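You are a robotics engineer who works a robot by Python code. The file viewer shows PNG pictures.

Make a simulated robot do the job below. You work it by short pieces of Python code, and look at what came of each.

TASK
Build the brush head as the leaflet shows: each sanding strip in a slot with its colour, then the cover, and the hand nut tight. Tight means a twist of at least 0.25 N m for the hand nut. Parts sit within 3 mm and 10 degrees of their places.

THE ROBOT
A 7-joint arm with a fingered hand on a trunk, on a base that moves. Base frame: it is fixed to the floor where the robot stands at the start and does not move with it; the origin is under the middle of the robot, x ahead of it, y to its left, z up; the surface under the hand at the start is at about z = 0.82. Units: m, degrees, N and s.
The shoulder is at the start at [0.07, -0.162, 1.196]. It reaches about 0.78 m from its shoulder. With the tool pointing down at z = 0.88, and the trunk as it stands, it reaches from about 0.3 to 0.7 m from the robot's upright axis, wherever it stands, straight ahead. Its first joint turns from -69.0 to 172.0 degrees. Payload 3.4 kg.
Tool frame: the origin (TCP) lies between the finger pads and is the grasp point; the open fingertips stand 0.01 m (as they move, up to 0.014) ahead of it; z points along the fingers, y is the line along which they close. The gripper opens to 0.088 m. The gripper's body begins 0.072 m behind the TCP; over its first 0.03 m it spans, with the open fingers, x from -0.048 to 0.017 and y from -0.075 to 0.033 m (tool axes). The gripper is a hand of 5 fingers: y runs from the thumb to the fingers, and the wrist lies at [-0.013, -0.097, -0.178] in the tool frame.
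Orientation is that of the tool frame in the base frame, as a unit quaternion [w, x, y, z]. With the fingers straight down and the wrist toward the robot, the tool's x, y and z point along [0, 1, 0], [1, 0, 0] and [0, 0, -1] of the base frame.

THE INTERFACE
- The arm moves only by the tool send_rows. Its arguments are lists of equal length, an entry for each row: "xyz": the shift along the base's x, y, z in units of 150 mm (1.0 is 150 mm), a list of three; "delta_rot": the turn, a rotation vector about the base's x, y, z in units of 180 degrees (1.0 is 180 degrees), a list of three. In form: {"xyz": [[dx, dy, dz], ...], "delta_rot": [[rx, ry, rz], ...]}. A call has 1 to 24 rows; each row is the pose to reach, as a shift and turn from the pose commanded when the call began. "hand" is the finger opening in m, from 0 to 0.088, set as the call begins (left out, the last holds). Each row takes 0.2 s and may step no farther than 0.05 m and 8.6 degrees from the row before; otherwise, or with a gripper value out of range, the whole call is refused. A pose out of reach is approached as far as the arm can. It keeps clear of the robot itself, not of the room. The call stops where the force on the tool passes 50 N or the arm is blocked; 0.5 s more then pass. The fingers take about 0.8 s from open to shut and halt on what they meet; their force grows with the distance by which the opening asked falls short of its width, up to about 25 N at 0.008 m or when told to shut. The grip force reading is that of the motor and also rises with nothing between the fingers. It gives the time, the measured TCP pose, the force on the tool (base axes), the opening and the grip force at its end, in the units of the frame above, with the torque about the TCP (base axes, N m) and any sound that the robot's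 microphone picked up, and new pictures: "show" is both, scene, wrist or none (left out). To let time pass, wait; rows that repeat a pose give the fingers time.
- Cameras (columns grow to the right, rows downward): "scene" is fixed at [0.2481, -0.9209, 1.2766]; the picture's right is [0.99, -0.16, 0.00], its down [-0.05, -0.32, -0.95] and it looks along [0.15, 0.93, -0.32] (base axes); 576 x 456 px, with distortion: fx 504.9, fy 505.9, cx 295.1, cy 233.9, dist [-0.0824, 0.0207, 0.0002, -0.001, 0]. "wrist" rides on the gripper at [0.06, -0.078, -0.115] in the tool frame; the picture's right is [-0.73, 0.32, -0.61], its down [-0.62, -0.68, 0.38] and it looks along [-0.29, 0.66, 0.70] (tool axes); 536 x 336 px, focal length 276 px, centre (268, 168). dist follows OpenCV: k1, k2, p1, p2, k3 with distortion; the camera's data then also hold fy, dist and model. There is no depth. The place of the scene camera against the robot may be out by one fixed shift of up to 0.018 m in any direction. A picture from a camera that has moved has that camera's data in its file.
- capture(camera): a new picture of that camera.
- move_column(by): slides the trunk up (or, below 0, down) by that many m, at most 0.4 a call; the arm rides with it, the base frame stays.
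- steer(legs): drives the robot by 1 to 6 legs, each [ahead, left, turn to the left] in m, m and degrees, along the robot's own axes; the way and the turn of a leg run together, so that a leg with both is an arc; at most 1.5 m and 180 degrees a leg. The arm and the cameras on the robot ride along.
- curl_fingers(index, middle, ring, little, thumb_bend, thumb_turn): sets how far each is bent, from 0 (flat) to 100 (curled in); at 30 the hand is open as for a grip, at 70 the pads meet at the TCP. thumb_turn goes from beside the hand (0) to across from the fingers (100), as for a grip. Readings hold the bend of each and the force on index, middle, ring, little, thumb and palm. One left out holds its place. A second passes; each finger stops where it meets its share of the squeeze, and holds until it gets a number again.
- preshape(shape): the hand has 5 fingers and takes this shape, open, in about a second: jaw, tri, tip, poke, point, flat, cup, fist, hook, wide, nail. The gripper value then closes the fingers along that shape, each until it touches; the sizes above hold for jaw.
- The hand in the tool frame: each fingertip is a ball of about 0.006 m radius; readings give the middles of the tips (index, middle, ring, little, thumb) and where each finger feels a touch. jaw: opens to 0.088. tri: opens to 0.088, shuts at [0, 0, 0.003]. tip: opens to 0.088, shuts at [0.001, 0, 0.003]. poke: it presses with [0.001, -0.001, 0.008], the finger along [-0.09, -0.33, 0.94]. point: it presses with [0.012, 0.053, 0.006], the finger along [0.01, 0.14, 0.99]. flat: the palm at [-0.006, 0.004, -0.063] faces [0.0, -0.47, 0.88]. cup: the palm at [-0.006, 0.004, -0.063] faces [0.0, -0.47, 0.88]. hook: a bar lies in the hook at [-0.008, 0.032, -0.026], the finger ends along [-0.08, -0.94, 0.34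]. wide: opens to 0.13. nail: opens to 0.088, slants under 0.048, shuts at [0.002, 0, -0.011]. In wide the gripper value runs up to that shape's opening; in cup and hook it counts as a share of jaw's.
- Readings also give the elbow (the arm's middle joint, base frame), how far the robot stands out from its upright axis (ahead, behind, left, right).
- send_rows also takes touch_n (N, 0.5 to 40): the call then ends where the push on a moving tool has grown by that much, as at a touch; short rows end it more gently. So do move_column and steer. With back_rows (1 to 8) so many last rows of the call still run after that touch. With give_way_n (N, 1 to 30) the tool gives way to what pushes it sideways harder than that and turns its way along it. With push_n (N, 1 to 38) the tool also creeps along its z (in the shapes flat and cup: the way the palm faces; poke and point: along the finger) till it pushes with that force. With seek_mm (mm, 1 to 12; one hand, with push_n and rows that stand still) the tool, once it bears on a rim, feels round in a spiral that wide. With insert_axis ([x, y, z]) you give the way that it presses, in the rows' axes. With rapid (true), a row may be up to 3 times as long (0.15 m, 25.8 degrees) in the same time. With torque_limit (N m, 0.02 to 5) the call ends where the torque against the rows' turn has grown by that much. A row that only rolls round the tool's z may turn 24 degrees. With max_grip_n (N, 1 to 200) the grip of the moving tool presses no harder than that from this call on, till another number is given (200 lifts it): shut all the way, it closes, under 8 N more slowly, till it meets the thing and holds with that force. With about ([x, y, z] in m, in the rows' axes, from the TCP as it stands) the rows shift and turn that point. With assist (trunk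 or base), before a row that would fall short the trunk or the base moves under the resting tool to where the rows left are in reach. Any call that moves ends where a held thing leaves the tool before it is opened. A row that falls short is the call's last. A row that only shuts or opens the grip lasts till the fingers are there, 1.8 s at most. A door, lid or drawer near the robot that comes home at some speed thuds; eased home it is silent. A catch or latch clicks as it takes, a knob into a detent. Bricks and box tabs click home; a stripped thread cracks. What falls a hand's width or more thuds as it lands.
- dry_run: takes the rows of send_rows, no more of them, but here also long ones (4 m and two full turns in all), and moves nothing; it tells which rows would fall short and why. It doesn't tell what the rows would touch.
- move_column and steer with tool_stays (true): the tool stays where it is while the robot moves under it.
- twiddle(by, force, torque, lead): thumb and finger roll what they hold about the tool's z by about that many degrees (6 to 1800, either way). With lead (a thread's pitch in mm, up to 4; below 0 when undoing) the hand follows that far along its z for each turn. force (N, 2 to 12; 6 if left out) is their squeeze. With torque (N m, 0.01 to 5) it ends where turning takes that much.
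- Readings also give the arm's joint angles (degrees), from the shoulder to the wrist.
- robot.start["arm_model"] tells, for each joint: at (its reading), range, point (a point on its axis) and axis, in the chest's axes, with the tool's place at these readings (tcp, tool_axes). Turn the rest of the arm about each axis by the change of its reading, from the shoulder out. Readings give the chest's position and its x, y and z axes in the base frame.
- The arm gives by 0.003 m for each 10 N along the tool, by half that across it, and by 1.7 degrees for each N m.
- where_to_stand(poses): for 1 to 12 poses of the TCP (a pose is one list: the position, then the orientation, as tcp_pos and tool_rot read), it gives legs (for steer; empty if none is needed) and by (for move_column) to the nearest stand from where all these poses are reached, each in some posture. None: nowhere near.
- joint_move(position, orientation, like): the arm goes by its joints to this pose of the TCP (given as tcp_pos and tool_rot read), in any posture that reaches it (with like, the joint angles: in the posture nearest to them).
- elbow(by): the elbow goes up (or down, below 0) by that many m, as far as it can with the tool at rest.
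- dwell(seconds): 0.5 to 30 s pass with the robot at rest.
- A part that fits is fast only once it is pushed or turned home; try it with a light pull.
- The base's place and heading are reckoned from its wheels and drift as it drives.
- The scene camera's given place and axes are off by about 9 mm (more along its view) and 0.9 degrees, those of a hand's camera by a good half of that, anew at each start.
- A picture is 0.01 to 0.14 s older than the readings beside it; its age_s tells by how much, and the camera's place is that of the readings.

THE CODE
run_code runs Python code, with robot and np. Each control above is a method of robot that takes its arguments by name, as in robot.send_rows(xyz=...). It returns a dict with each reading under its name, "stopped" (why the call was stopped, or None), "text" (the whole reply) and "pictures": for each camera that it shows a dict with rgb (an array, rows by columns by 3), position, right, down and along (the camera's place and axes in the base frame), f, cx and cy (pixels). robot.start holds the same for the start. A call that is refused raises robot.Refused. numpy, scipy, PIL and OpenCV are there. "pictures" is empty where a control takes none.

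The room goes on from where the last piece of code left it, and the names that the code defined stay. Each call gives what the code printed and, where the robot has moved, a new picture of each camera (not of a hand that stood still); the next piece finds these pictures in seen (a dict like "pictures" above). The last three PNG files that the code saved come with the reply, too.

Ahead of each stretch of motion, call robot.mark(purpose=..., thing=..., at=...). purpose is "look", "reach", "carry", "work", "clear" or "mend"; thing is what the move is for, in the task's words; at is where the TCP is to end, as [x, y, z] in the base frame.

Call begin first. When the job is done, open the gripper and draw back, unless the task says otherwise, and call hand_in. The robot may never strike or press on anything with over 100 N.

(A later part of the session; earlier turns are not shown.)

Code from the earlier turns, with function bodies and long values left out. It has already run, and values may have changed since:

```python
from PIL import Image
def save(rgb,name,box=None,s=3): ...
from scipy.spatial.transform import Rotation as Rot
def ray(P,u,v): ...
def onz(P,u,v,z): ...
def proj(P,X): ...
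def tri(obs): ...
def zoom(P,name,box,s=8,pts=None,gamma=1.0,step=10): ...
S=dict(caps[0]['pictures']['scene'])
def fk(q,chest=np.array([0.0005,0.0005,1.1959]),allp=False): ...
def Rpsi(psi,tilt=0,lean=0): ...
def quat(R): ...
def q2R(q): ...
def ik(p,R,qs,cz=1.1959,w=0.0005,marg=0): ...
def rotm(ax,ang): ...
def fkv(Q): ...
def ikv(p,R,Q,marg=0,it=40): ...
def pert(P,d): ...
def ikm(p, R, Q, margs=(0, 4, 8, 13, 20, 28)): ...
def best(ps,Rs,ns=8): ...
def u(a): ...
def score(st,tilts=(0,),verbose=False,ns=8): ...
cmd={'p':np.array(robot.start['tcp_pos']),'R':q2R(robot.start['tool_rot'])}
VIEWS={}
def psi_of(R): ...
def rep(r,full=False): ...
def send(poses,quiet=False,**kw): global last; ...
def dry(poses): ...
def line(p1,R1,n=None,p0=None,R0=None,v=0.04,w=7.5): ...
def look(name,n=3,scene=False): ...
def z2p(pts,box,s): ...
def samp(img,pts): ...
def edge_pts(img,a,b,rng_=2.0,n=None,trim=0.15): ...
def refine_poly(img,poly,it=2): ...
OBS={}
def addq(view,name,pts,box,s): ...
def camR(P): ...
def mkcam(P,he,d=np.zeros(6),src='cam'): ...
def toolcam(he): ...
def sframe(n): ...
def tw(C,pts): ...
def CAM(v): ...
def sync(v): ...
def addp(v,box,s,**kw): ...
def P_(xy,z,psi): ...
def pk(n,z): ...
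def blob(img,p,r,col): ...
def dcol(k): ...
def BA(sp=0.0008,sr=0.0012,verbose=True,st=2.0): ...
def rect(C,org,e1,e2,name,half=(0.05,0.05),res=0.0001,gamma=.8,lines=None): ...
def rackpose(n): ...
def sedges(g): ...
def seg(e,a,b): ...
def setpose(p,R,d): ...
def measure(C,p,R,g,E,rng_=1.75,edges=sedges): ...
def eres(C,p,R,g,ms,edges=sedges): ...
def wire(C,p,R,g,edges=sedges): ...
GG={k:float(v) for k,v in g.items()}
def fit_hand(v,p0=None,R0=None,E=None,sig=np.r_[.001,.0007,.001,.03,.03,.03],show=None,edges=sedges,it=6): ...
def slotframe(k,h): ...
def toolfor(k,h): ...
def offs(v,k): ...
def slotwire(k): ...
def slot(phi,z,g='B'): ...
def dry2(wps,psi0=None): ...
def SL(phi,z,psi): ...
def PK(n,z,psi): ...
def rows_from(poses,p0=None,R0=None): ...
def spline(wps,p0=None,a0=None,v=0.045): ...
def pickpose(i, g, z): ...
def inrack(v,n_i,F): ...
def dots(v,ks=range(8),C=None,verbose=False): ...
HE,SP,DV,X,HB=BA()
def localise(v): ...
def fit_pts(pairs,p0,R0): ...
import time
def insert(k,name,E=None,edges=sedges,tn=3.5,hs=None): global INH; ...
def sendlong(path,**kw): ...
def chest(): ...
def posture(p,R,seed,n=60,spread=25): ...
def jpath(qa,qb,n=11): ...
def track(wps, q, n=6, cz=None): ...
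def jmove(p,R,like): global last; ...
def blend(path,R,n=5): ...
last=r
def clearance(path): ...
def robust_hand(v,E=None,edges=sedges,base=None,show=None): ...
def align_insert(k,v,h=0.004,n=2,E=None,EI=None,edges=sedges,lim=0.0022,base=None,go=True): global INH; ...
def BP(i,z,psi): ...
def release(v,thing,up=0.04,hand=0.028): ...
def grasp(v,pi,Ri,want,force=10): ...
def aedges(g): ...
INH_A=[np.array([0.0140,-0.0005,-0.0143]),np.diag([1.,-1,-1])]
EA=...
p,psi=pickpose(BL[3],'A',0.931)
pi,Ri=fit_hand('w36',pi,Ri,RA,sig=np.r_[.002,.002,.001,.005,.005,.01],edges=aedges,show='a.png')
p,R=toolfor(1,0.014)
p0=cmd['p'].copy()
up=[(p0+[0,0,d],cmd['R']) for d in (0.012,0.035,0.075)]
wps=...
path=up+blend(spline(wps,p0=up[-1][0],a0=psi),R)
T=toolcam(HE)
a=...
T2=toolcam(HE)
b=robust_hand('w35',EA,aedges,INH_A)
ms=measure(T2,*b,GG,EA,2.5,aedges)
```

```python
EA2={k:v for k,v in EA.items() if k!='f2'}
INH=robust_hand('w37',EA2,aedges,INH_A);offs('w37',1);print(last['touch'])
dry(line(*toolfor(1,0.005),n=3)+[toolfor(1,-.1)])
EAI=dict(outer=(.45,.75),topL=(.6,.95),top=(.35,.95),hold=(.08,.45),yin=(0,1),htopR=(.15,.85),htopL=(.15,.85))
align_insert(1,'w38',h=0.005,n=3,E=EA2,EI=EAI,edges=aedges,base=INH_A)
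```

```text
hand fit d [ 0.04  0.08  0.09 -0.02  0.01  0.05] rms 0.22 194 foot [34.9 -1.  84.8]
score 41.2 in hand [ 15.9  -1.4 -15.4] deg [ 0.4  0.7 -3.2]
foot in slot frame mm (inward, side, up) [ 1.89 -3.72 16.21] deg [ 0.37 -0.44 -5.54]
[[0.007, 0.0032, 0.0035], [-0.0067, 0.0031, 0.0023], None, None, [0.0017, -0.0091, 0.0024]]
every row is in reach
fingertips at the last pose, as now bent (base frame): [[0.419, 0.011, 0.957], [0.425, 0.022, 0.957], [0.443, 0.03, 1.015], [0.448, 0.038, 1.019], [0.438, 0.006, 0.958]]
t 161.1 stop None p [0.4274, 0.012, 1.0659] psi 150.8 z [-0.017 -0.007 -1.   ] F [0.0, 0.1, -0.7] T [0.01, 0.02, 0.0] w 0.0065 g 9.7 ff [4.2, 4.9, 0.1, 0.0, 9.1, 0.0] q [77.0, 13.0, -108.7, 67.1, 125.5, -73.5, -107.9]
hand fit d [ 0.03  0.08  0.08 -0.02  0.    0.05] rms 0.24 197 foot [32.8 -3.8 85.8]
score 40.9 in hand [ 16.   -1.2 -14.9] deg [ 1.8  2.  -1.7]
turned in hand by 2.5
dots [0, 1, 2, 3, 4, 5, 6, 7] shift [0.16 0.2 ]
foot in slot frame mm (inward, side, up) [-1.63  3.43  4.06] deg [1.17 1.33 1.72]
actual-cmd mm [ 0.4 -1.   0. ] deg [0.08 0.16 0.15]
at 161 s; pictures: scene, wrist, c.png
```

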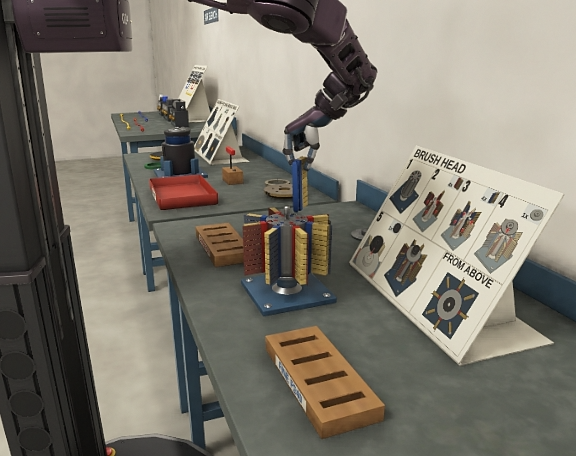

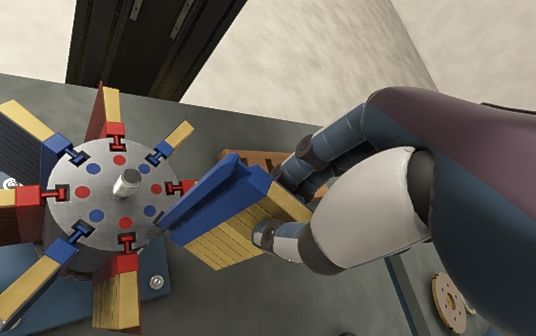

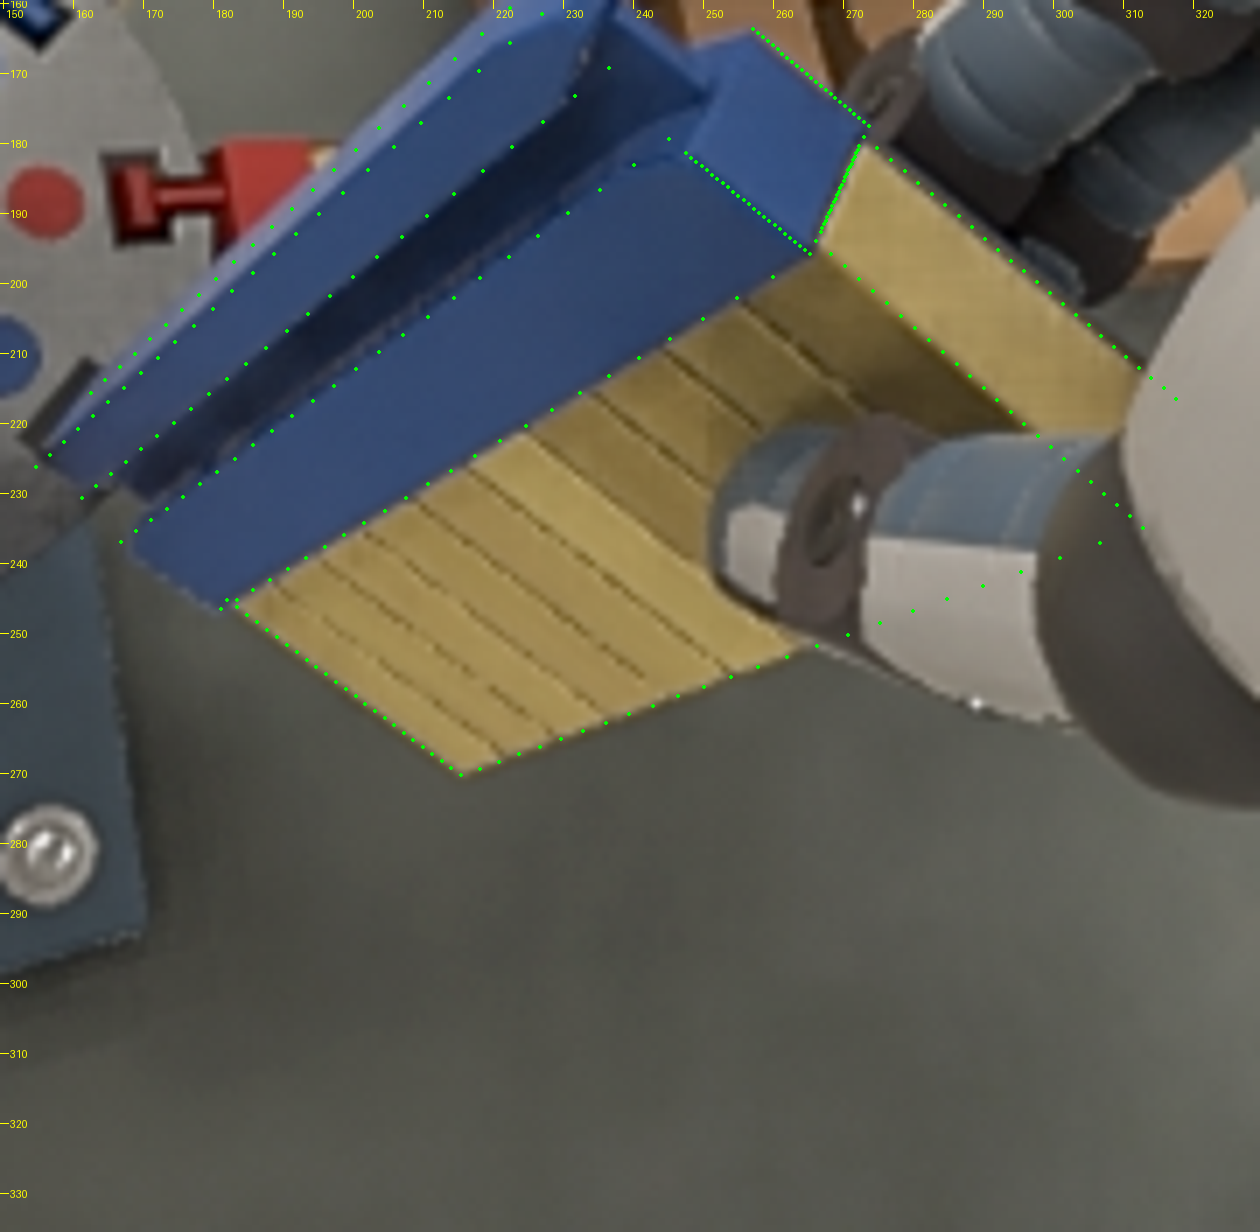

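```python
align_insert(1,'w39',h=0.0045,n=2,E=EA2,EI=EAI,edges=aedges,base=INH_A)
```

```text
t 161.8 stop None p [0.4273, 0.0143, 1.0648] psi 149.0 z [-0.043 -0.013 -0.999] F [0.6, -0.4, -0.5] T [0.0, -0.03, 0.02] w 0.0065 g 9.8 ff [4.2, 5.0, 0.0, 0.1, 9.1, 0.0] q [76.4, 12.4, -108.4, 65.3, 126.4, -74.4, -107.1]
hand fit d [ 0.04  0.08  0.08 -0.02  0.    0.05] rms 0.24 197 foot [32.6 -3.8 85.9]
score 40.3 in hand [ 16.   -1.1 -14.8] deg [ 1.9  2.1 -1.7]
turned in hand by 0.1
dots [0, 1, 2, 3, 4, 5, 6, 7] shift [0.31 0.32]
foot in slot frame mm (inward, side, up) [-1.11  0.26  3.69] deg [ 0.15  0.19 -0.1 ]
actual-cmd mm [ 0.6  0.6 -0.6] deg [ 0.04 -0.15 -0.04]
t 167.5 stop stopped in row 18: the force on the tool changed by as much as was asked; the commanded pose now lies on the row's line, as far along as the tool got p [0.4265, 0.0129, 0.9599] psi 149.0 z [-0.043 -0.013 -0.999] F [-0.8, 1.1, 1.1] T [0.01, 0.01, -0.01] w 0.0066 g 9.5 ff [5.7, 4.8, 0.1, 0.0, 9.4, 0.0] q [61.4, 1.1, -107.6, 35.4, 123.0, -76.4, -123.8]
hand fit d [-0.62 -0.45 -0.16 -0.37 -0.41 -0.44] rms 0.17 82 foot [32.7 -2.5 85.9]
foot in slot frame mm (inward, side, up) [   0.25   -1.27 -100.77] deg [-0.2  -0.29 -0.54]
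at 168 s; pictures: scene, wrist, c.png, a.png, b.png
```

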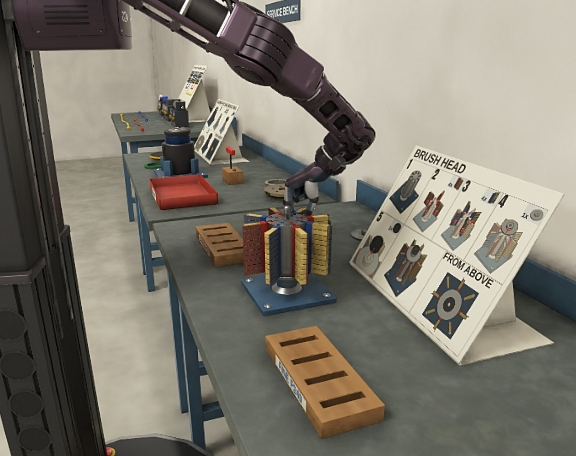

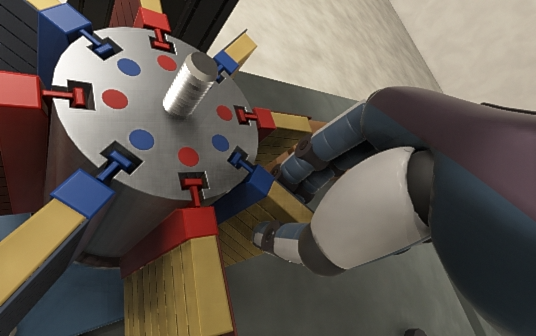

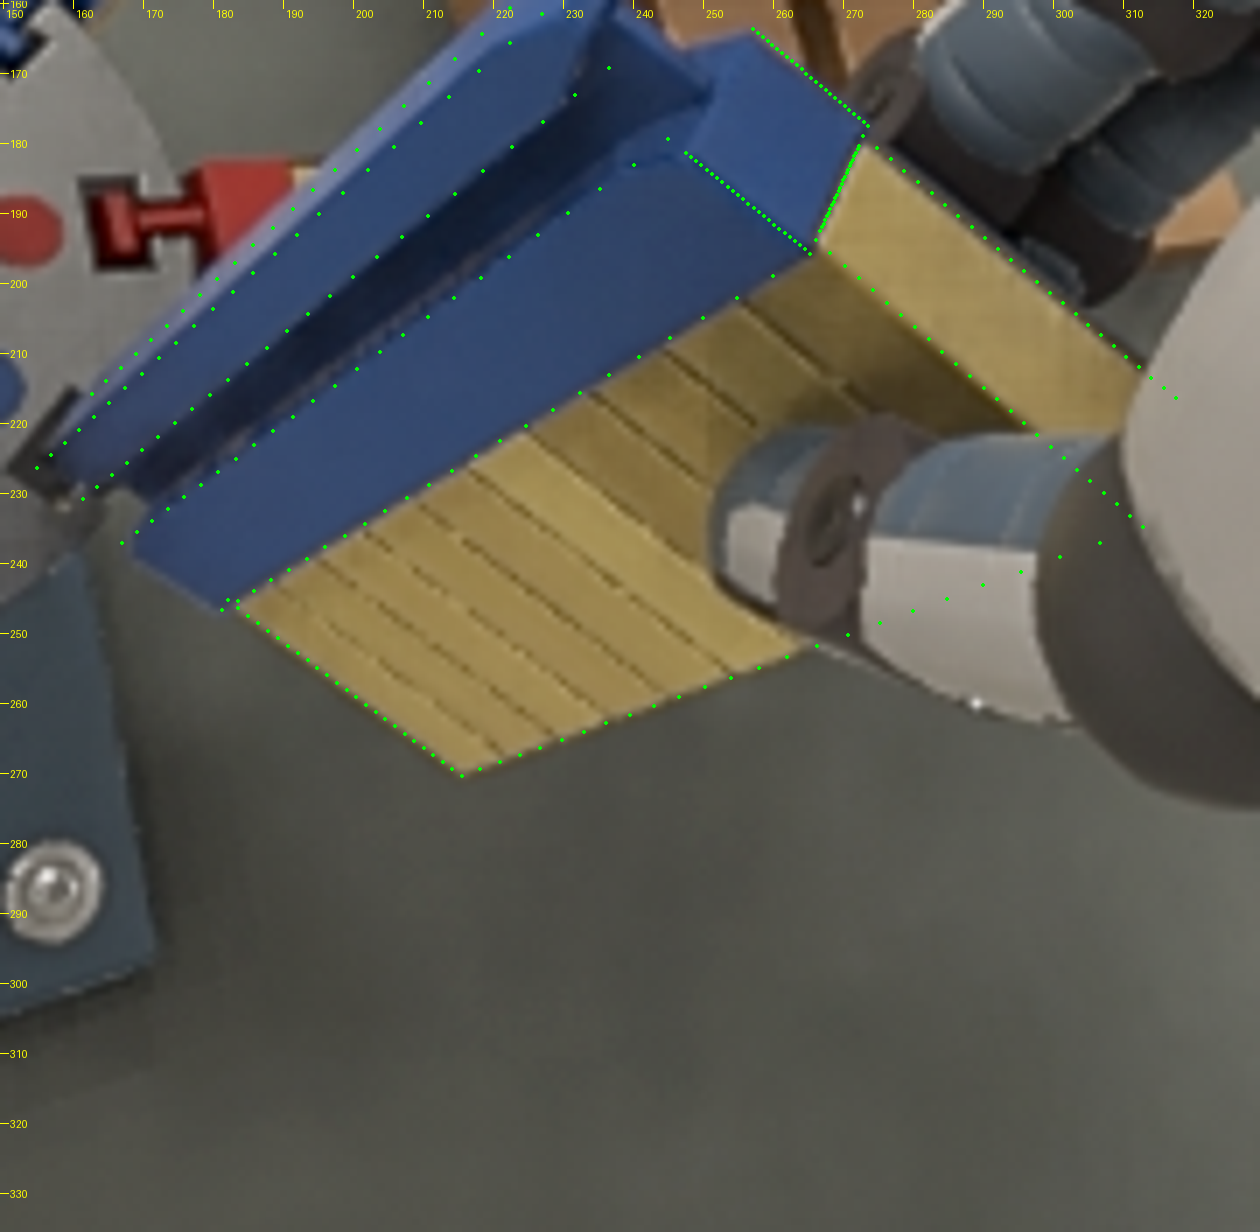

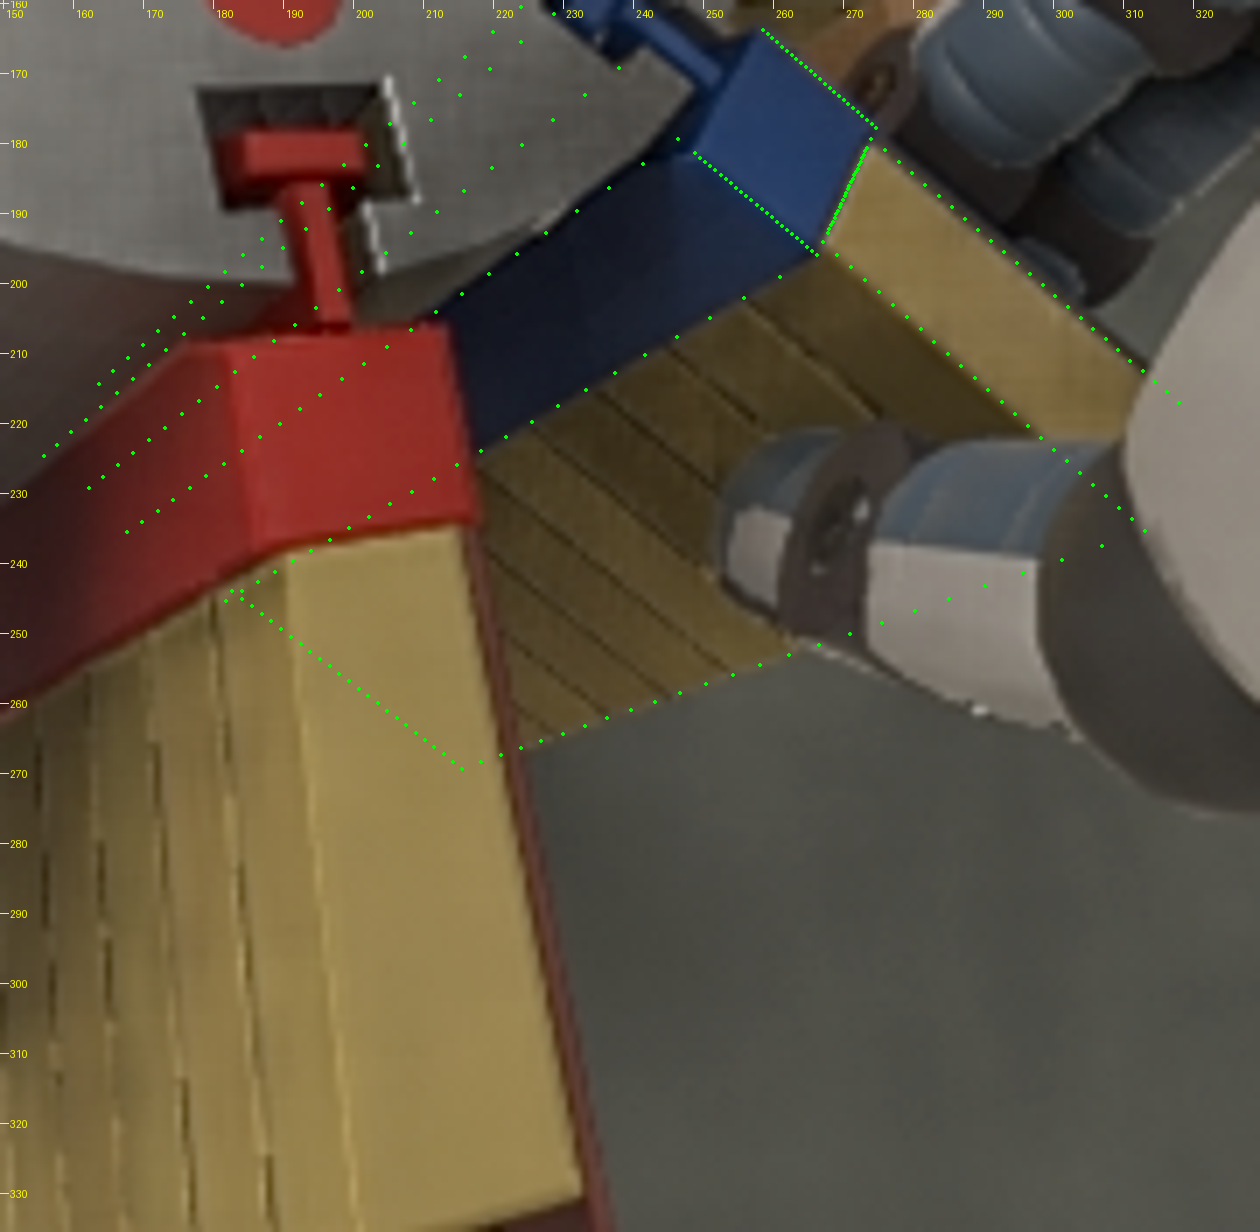

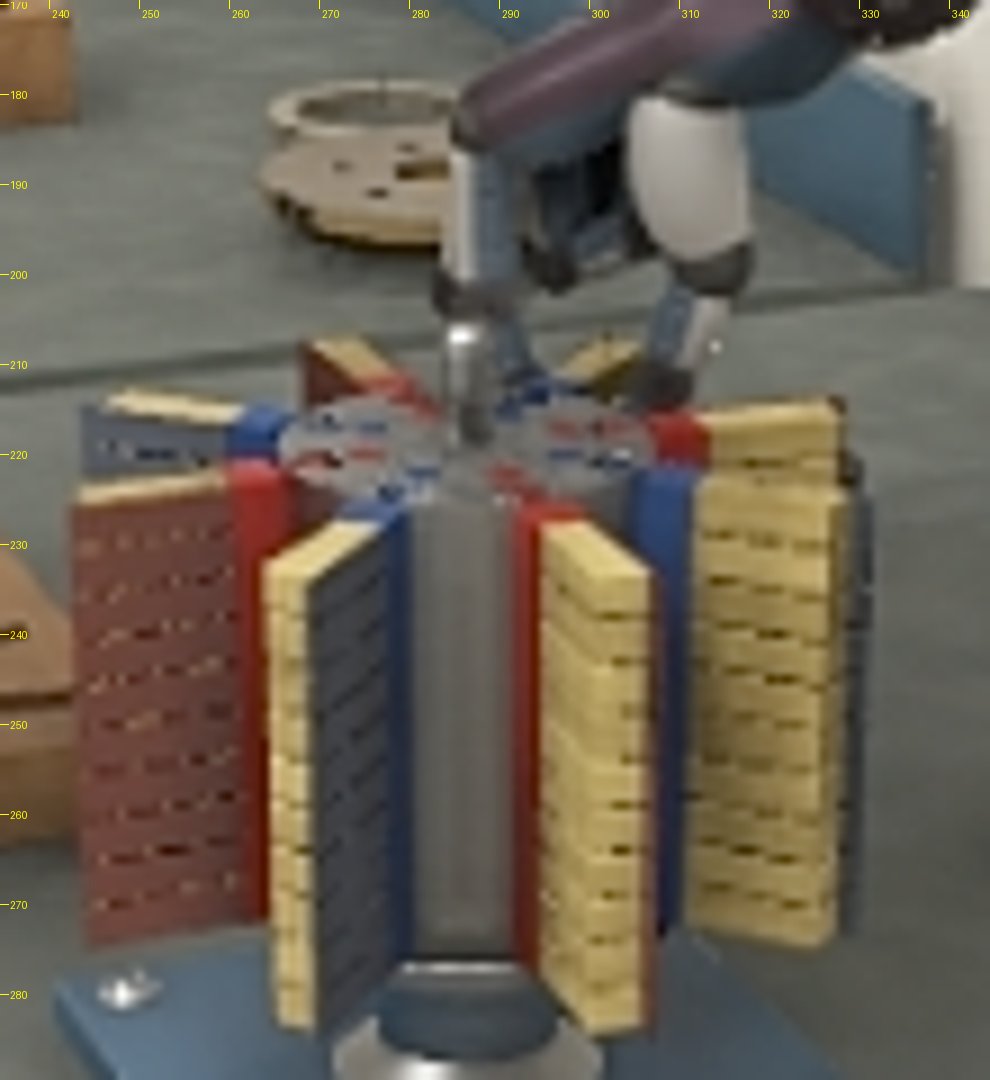

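```python
def crop(v,P,r,s,gamma=.65,pts=None):
    c=proj(CAM(v),P)[0];box=(int(c[0]-r),int(c[1]-r*.8),int(c[0]+r),int(c[1]+r*.8));zoom(VIEWS[v],'t.png',box,s,gamma=gamma,pts=pts);print(v,box);return Image.open('t.png').copy()
def sheet(ims,name,cols=2):
    w=max(i.width for i in ims);h=max(i.height for i in ims);rows=(len(ims)+cols-1)//cols;o=Image.new('RGB',(w*cols,h*rows))
    for j,i in enumerate(ims):o.paste(i,(j%cols*w,j//cols*h))
    o.save(name)
import os
a=[crop(v,X['cover'],36,10) for v in ('w7','w34','w35','w35i')];b=[crop(v,X['nut'],24,14) for v in ('w3','w10','w32','w34')]
os.remove('t.png');sheet(a,'a.png');sheet(b,'b.png')
zoom(VIEWS['w39i'],'c.png',(140,30,260,140),10,gamma=.9)
```

```text
w7 (142, 8, 214, 66)
w34 (220, 63, 292, 121)
w35 (216, 46, 288, 104)
w35i (247, 10, 319, 67)
w3 (410, 263, 458, 301)
w10 (399, 308, 447, 346)
w32 (277, 39, 325, 78)
w34 (183, 23, 231, 61)
at 168 s; pictures: a.png, b.png, c.png
```

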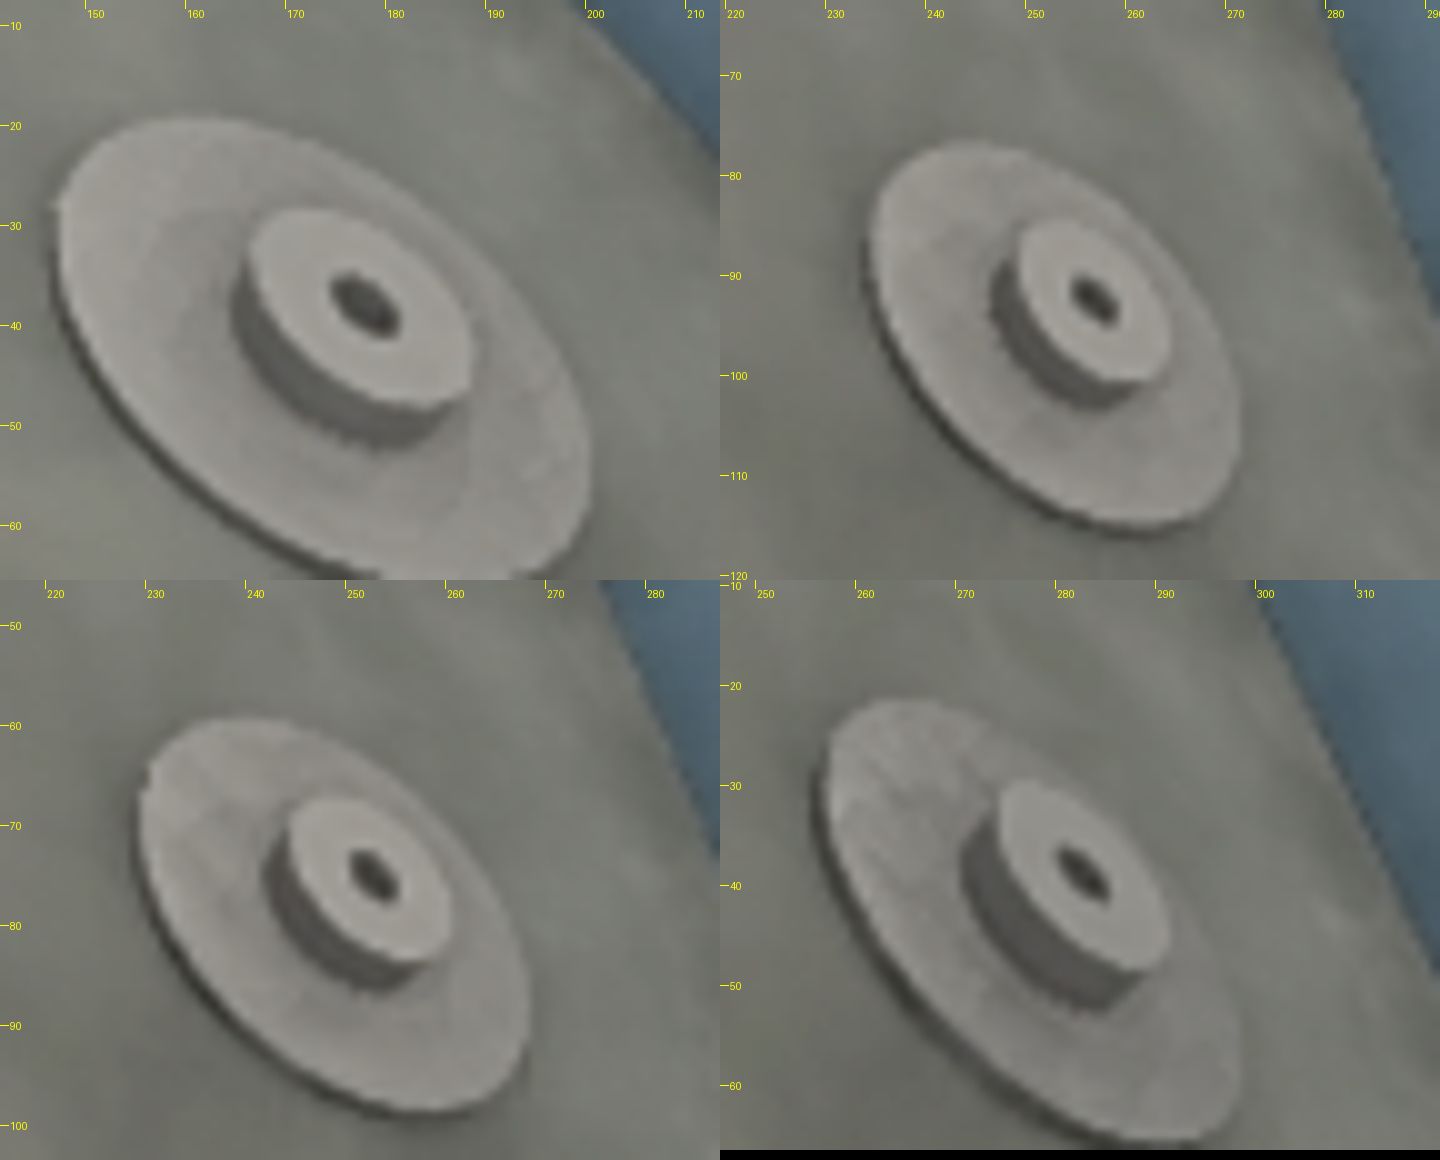

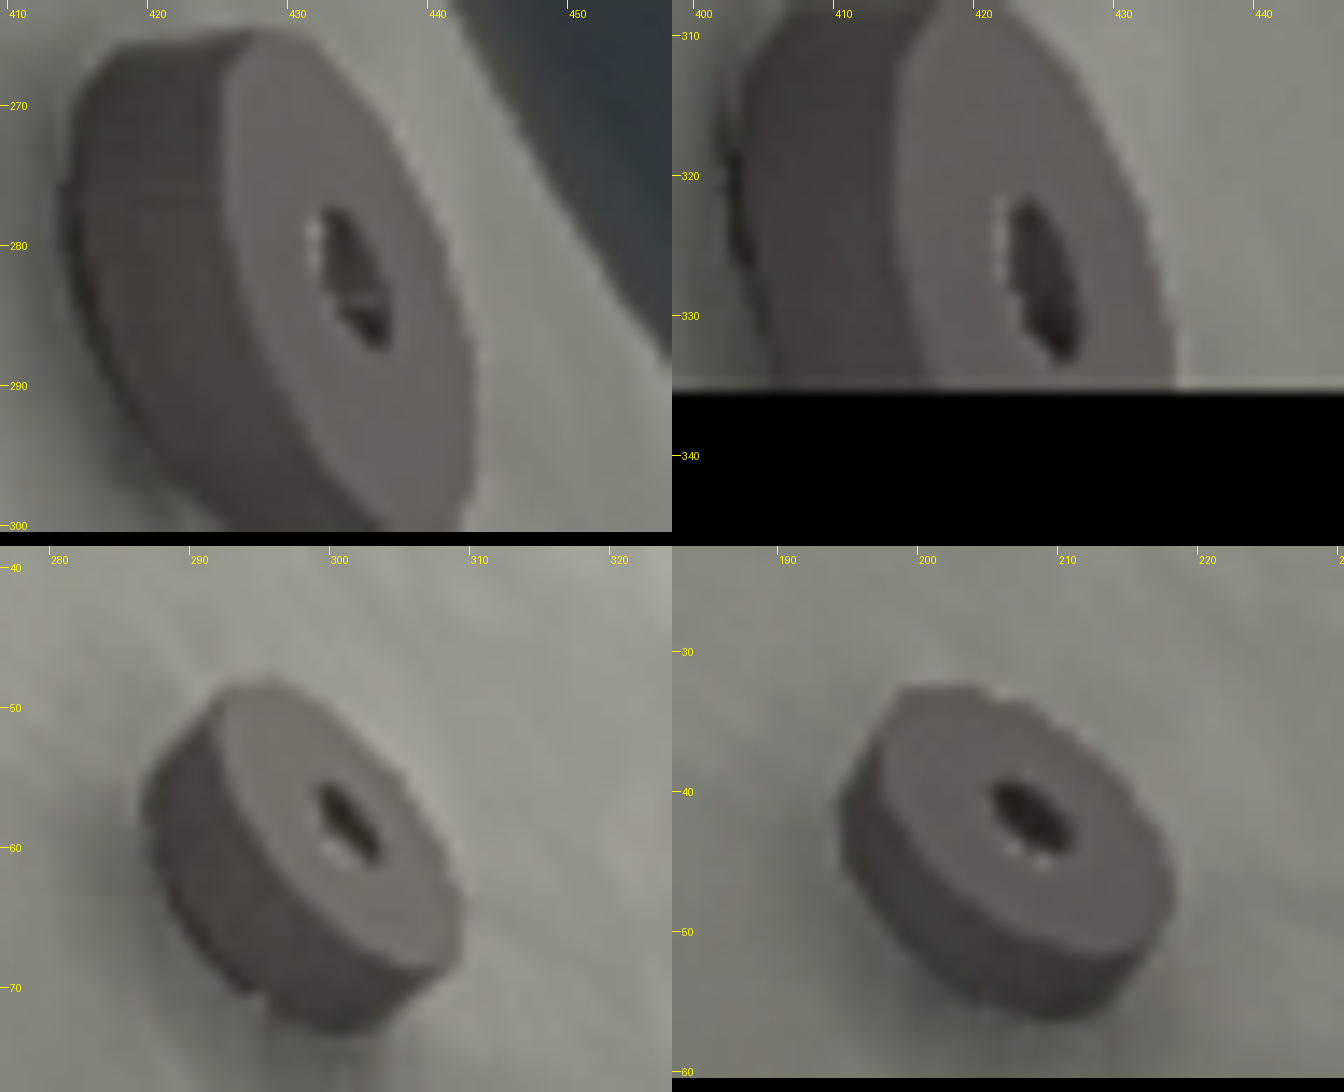

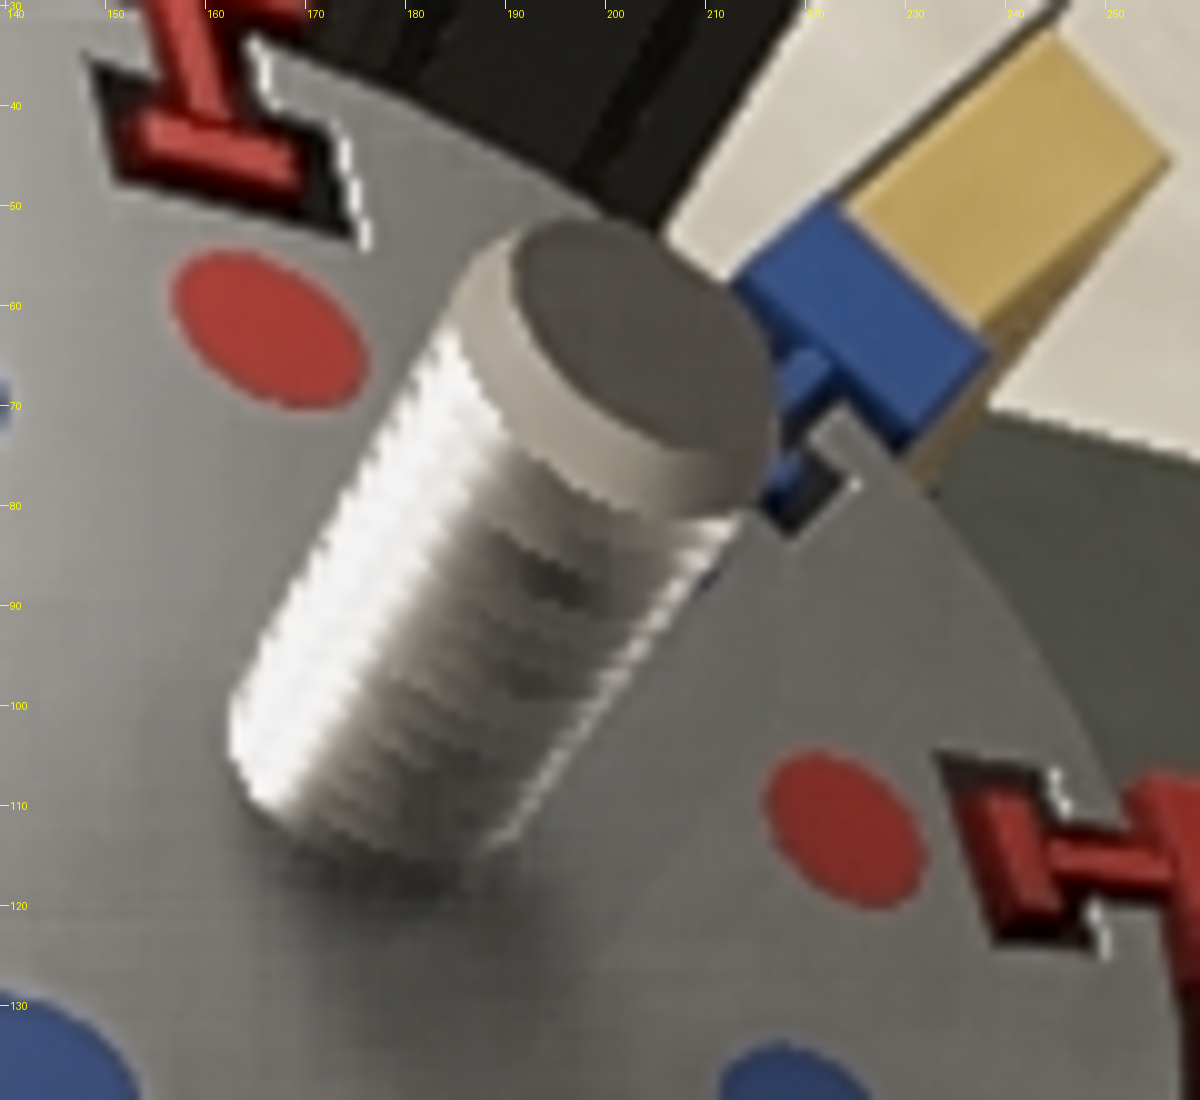

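```python
addp('w7',(142,8),10,cover=(365,306));addp('w34',(220,63),10,cover=(1095-720,301));addp('w35',(216,46),10,cover=(374,876-580));addp('w35i',(247,10),10,cover=(1084-720,874-580))
addp('w32',(277,39),14,nut=(345,826-546));addp('w34',(183,23),14,nut=(1032-672,820-546));addp('w39i',(140,30),10,stud=(645,334))
for v in ('w35i','w39i','w32'): dots(v)
t=time.time()
keep={k:v for k,v in OBS.items()};drop={'w12','w13','w14','w15','w19','w20','w28','w31','w31i','w38','w25'}
OBS={k:v for k,v in keep.items() if k[0] not in drop}
HE,SP,DV2,X,HB=BA();DV.update(DV2);S1=pert(S,SP);print(time.time()-t,X['cover'],X['nut'])
def circ(c,r,n=48,R=np.eye(3)): a=np.linspace(0,2*np.pi,n,endpoint=False);return np.array(c)+np.c_[r*np.cos(a),r*np.sin(a),np.zeros(n)]@R.T
def circles(c,L,R=np.eye(3),n=48): return np.concatenate([circ(np.array(c)+R@[0,0,dz],r,n,R) for r,dz in L])
COV=[(0.0055,0),(0.018,0),(0.018,-0.011),(0.044,-0.011),(0.044,-0.015)]
NUT=[(0.0058,0),(0.021,0),(0.021,-0.015),(0.013,-0.02)]
a=[crop(v,X['cover'],36,10,pts=proj(CAM(v),circles(X['cover'],COV))) for v in ('w6','w34','w35','w35i')];b=[crop(v,X['nut'],26,13,pts=proj(CAM(v),circles(X['nut'],NUT))) for v in ('w3','w6','w32','w34')]
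os.remove('t.png');sheet(a,'a.png');sheet(b,'b.png')
zoom(VIEWS['w39i'],'c.png',(140,30,260,140),10,gamma=.9,pts=proj(CAM('w39i'),circles(HB[:3],[(.005,0),(.005,HB[5]-.002),(.0042,HB[5])])))
```

```text
dots [0, 2, 3, 4, 5, 6, 7] shift [-1.47 -0.35]
dots [0, 1, 2, 4, 5, 6, 7] shift [ 0.38 -1.66]
dots [4, 5, 6, 7] shift [0.78 2.06]
cost 50.77661659598944 n 342 
he [-0.0002  0.0005  0.0076  0.0063 -0.0022  0.0079  0.0019 -0.3464 -0.2422] 
sd [0.0004 0.0005 0.0011 0.0019 0.0013 0.0024 0.0019 0.4461 0.3957] 
s [ 0.0134 -0.0306  0.003  -0.0196 -0.0021  0.0004] 
hub [ 0.3916 -0.0461  0.977   0.218   0.0226  0.026 ] 12.492964162430619 [0.0003 0.0003 0.0011 0.0025 0.0001 0.0002]
{'w0': [0.8, -0.4, 0.2], 'w1': [0.1, 0.0, 0.0], 'w11': [-0.1, -0.2, -0.3], 'w18': [0.2, -0.7, -0.1], 'w2': [-1.0, -0.2, -0.1], 'w23': [0.5, 0.1, -0.7], 'w24': [0.3, -0.3, -0.2], 'w27': [0.2, 0.1, -0.1], 'w3': [0.7, 0.9, 0.3], 'w30': [0.3, -0.5, 0.7], 'w32': [0.6, 0.9, -0.3], 'w34': [-0.4, -0.0, 0.0], 'w35': [0.1, -0.1, 0.7], 'w35i': [-0.2, -0.2, 0.1], 'w37': [-0.1, 1.6, 0.2], 'w39': [-0.8, -0.2, -0.6], 'w39i': [-0.2, -0.0, -1.0], 'w5': [-0.2, -0.2, 0.1], 'w6': [0.1, 0.5, 0.5], 'w7': [-0.5, 0.4, 0.1], 'w8': [-0.7, -0.1, 0.3]}
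20.78986644744873 [0.6523 0.2546 0.8364] [0.5448 0.3313 0.84  ]
w6 (131, 26, 203, 84)
w34 (220, 63, 292, 121)
w35 (216, 46, 288, 104)
w35i (247, 10, 319, 67)
w3 (408, 261, 460, 303)
w6 (52, 8, 104, 50)
w32 (275, 37, 327, 79)
w34 (182, 21, 234, 63)
at 168 s; pictures: a.png, b.png, c.png
```

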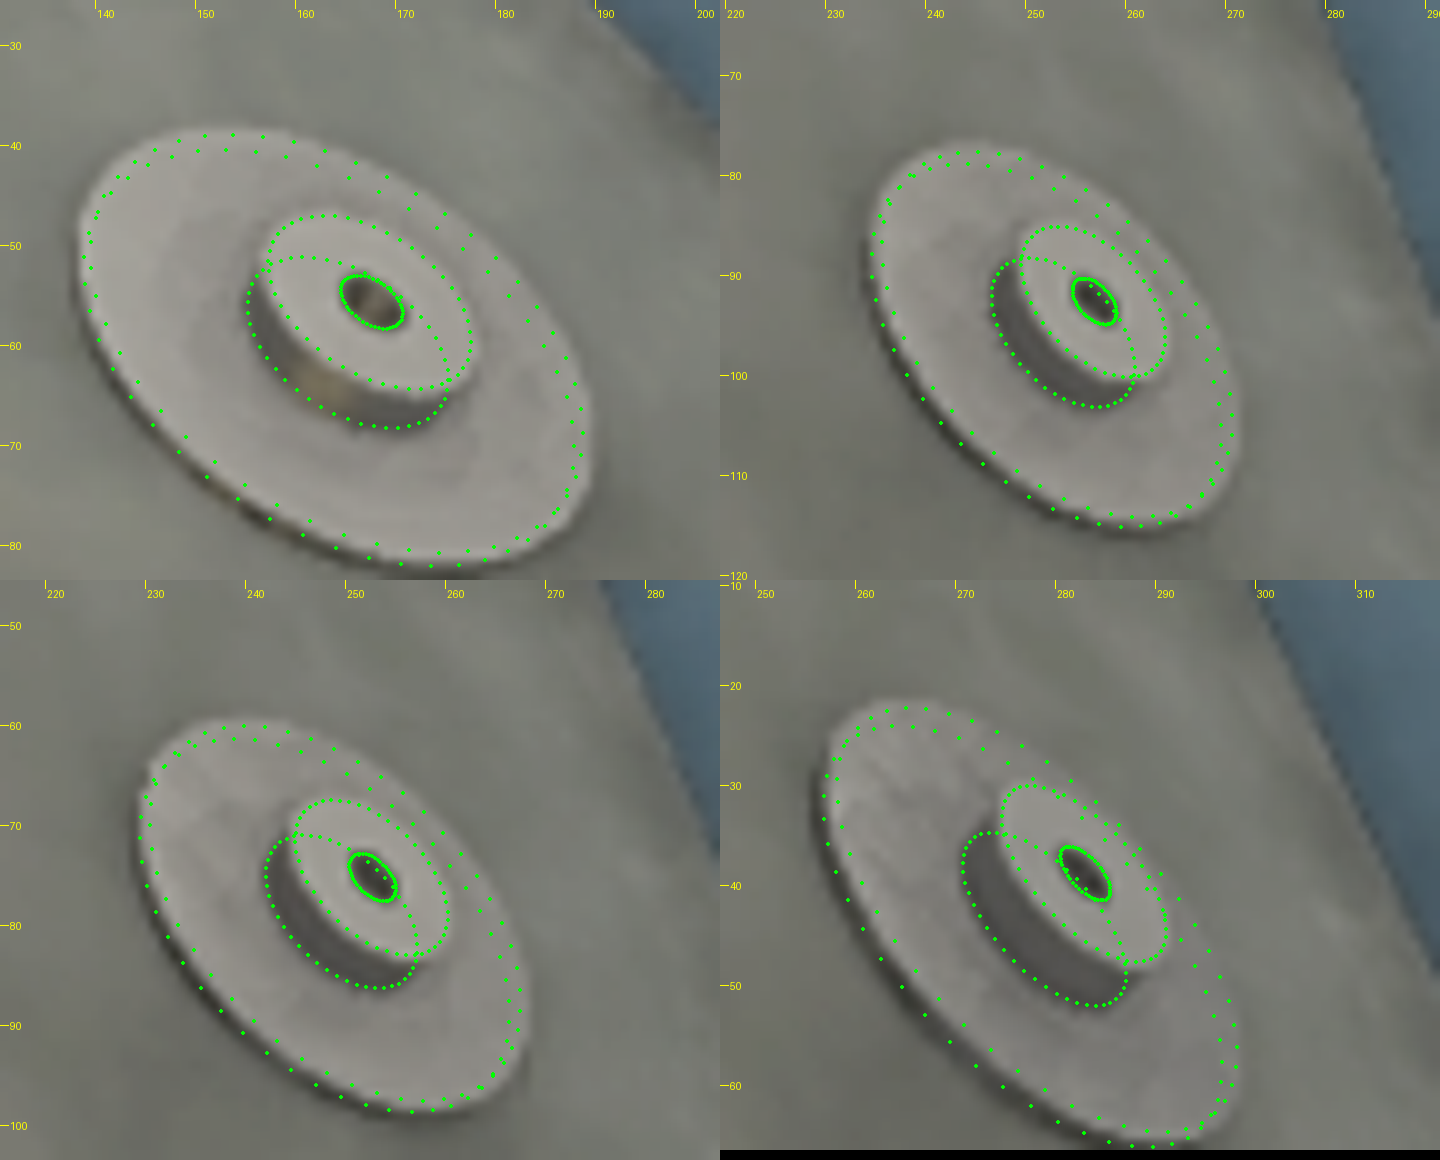

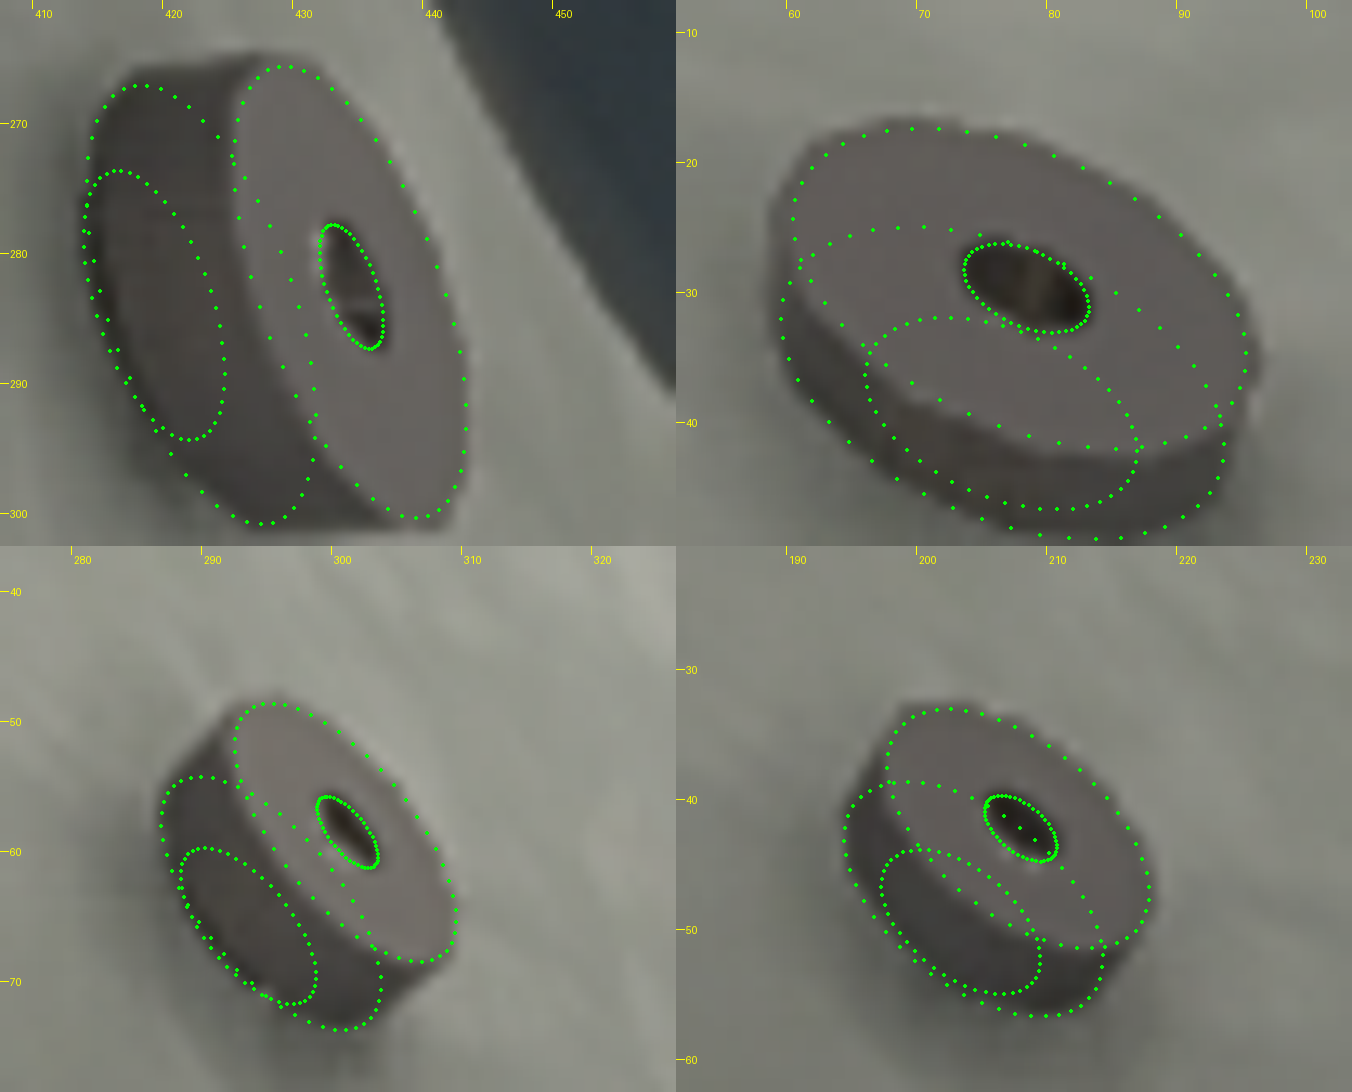

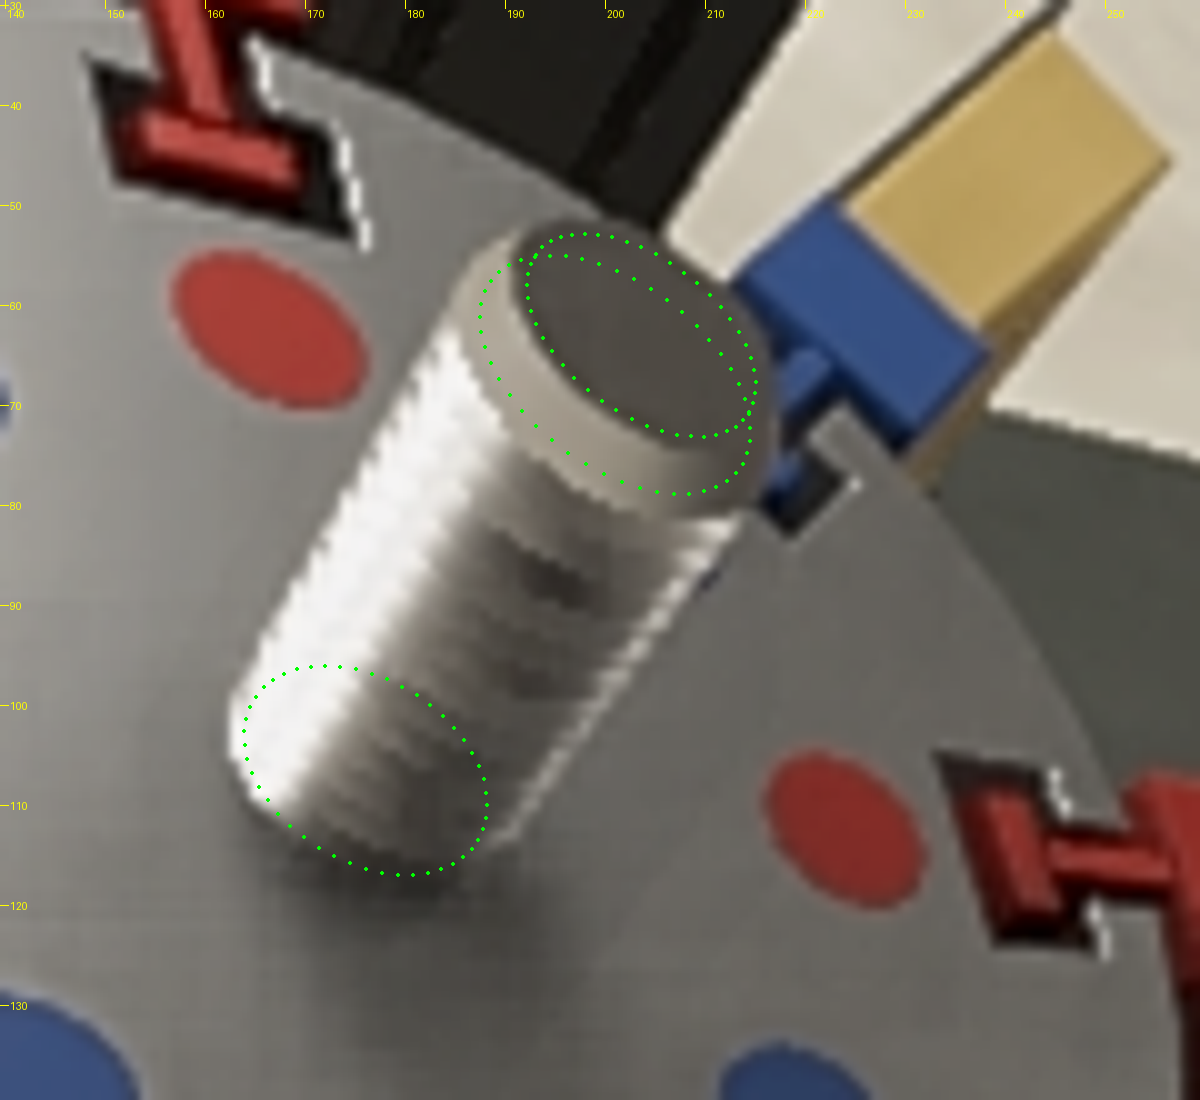

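```python
import inspect
r=release('w39i','blue sanding strip',hand=0.026,up=0.05)
look('w40',scene=True)
from PIL import Image
Image.fromarray(VIEWS['w40s']['rgb']).resize((1152,912),Image.LANCZOS).save('s40.png')
print(r['text'])
```

```text
actual-cmd mm [-0.2 -0.4  0.1] deg [-0.07 -0.01  0.14]
t 169.3 stop None p [0.4285, 0.0108, 1.0098] psi 149.2 z [-0.003 -0.002 -1.   ] F [-0.5, -1.2, 0.2] T [-0.02, -0.04, 0.0] w 0.0282 g 0.1 ff [0.0, 0.0, 0.0, 0.0, 0.0, 0.1] q [68.5, 10.1, -106.3, 57.2, 120.4, -72.2, -112.6]
time_s: 169.3
tcp_pos: [0.4285, 0.0108, 1.0098]
tool_rot: [-0.002, -0.494, 0.87, 0.0]
contact_force: [-0.5, -1.2, 0.2]
wrist_torque: [-0.02, -0.04, 0.0]
gripper_width: 0.0282
grip_force: 0.1
shape: tri
bend: [59.0, 58.0, 95.0, 96.0, 57.0, 100.0]
finger forces: [0.0, 0.0, 0.0, 0.0, 0.0, 0.1]
fingertips: [[0.0067, 0.019, 0.0032], [-0.0078, 0.0202, 0.0026], [-0.0213, -0.0062, -0.0456], [-0.0303, -0.0064, -0.0522], [-0.0004, -0.0202, 0.0018]]
joint angles: [68.5, 10.1, -106.3, 57.2, 120.4, -72.2, -112.6]
elbow: [0.3548, -0.1885, 1.315]
joints allow a turn about the tool's z of: [60.0, -40.0]
trunk travel left (down, up): [-0.921, 0.019]
robot x, y, heading: [-0.0001, -0.0039, 0.1]
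stands out: [0.577, 0.261, 0.261, 0.265]
chest position: [0.0014, -0.0028, 1.4354]
chest axes: [[1.0, 0.0, -0.0008], [0.0, 1.0, 0.0013], [0.0008, -0.0013, 1.0]]
at 169 s; pictures: scene, wrist, s40.png
```

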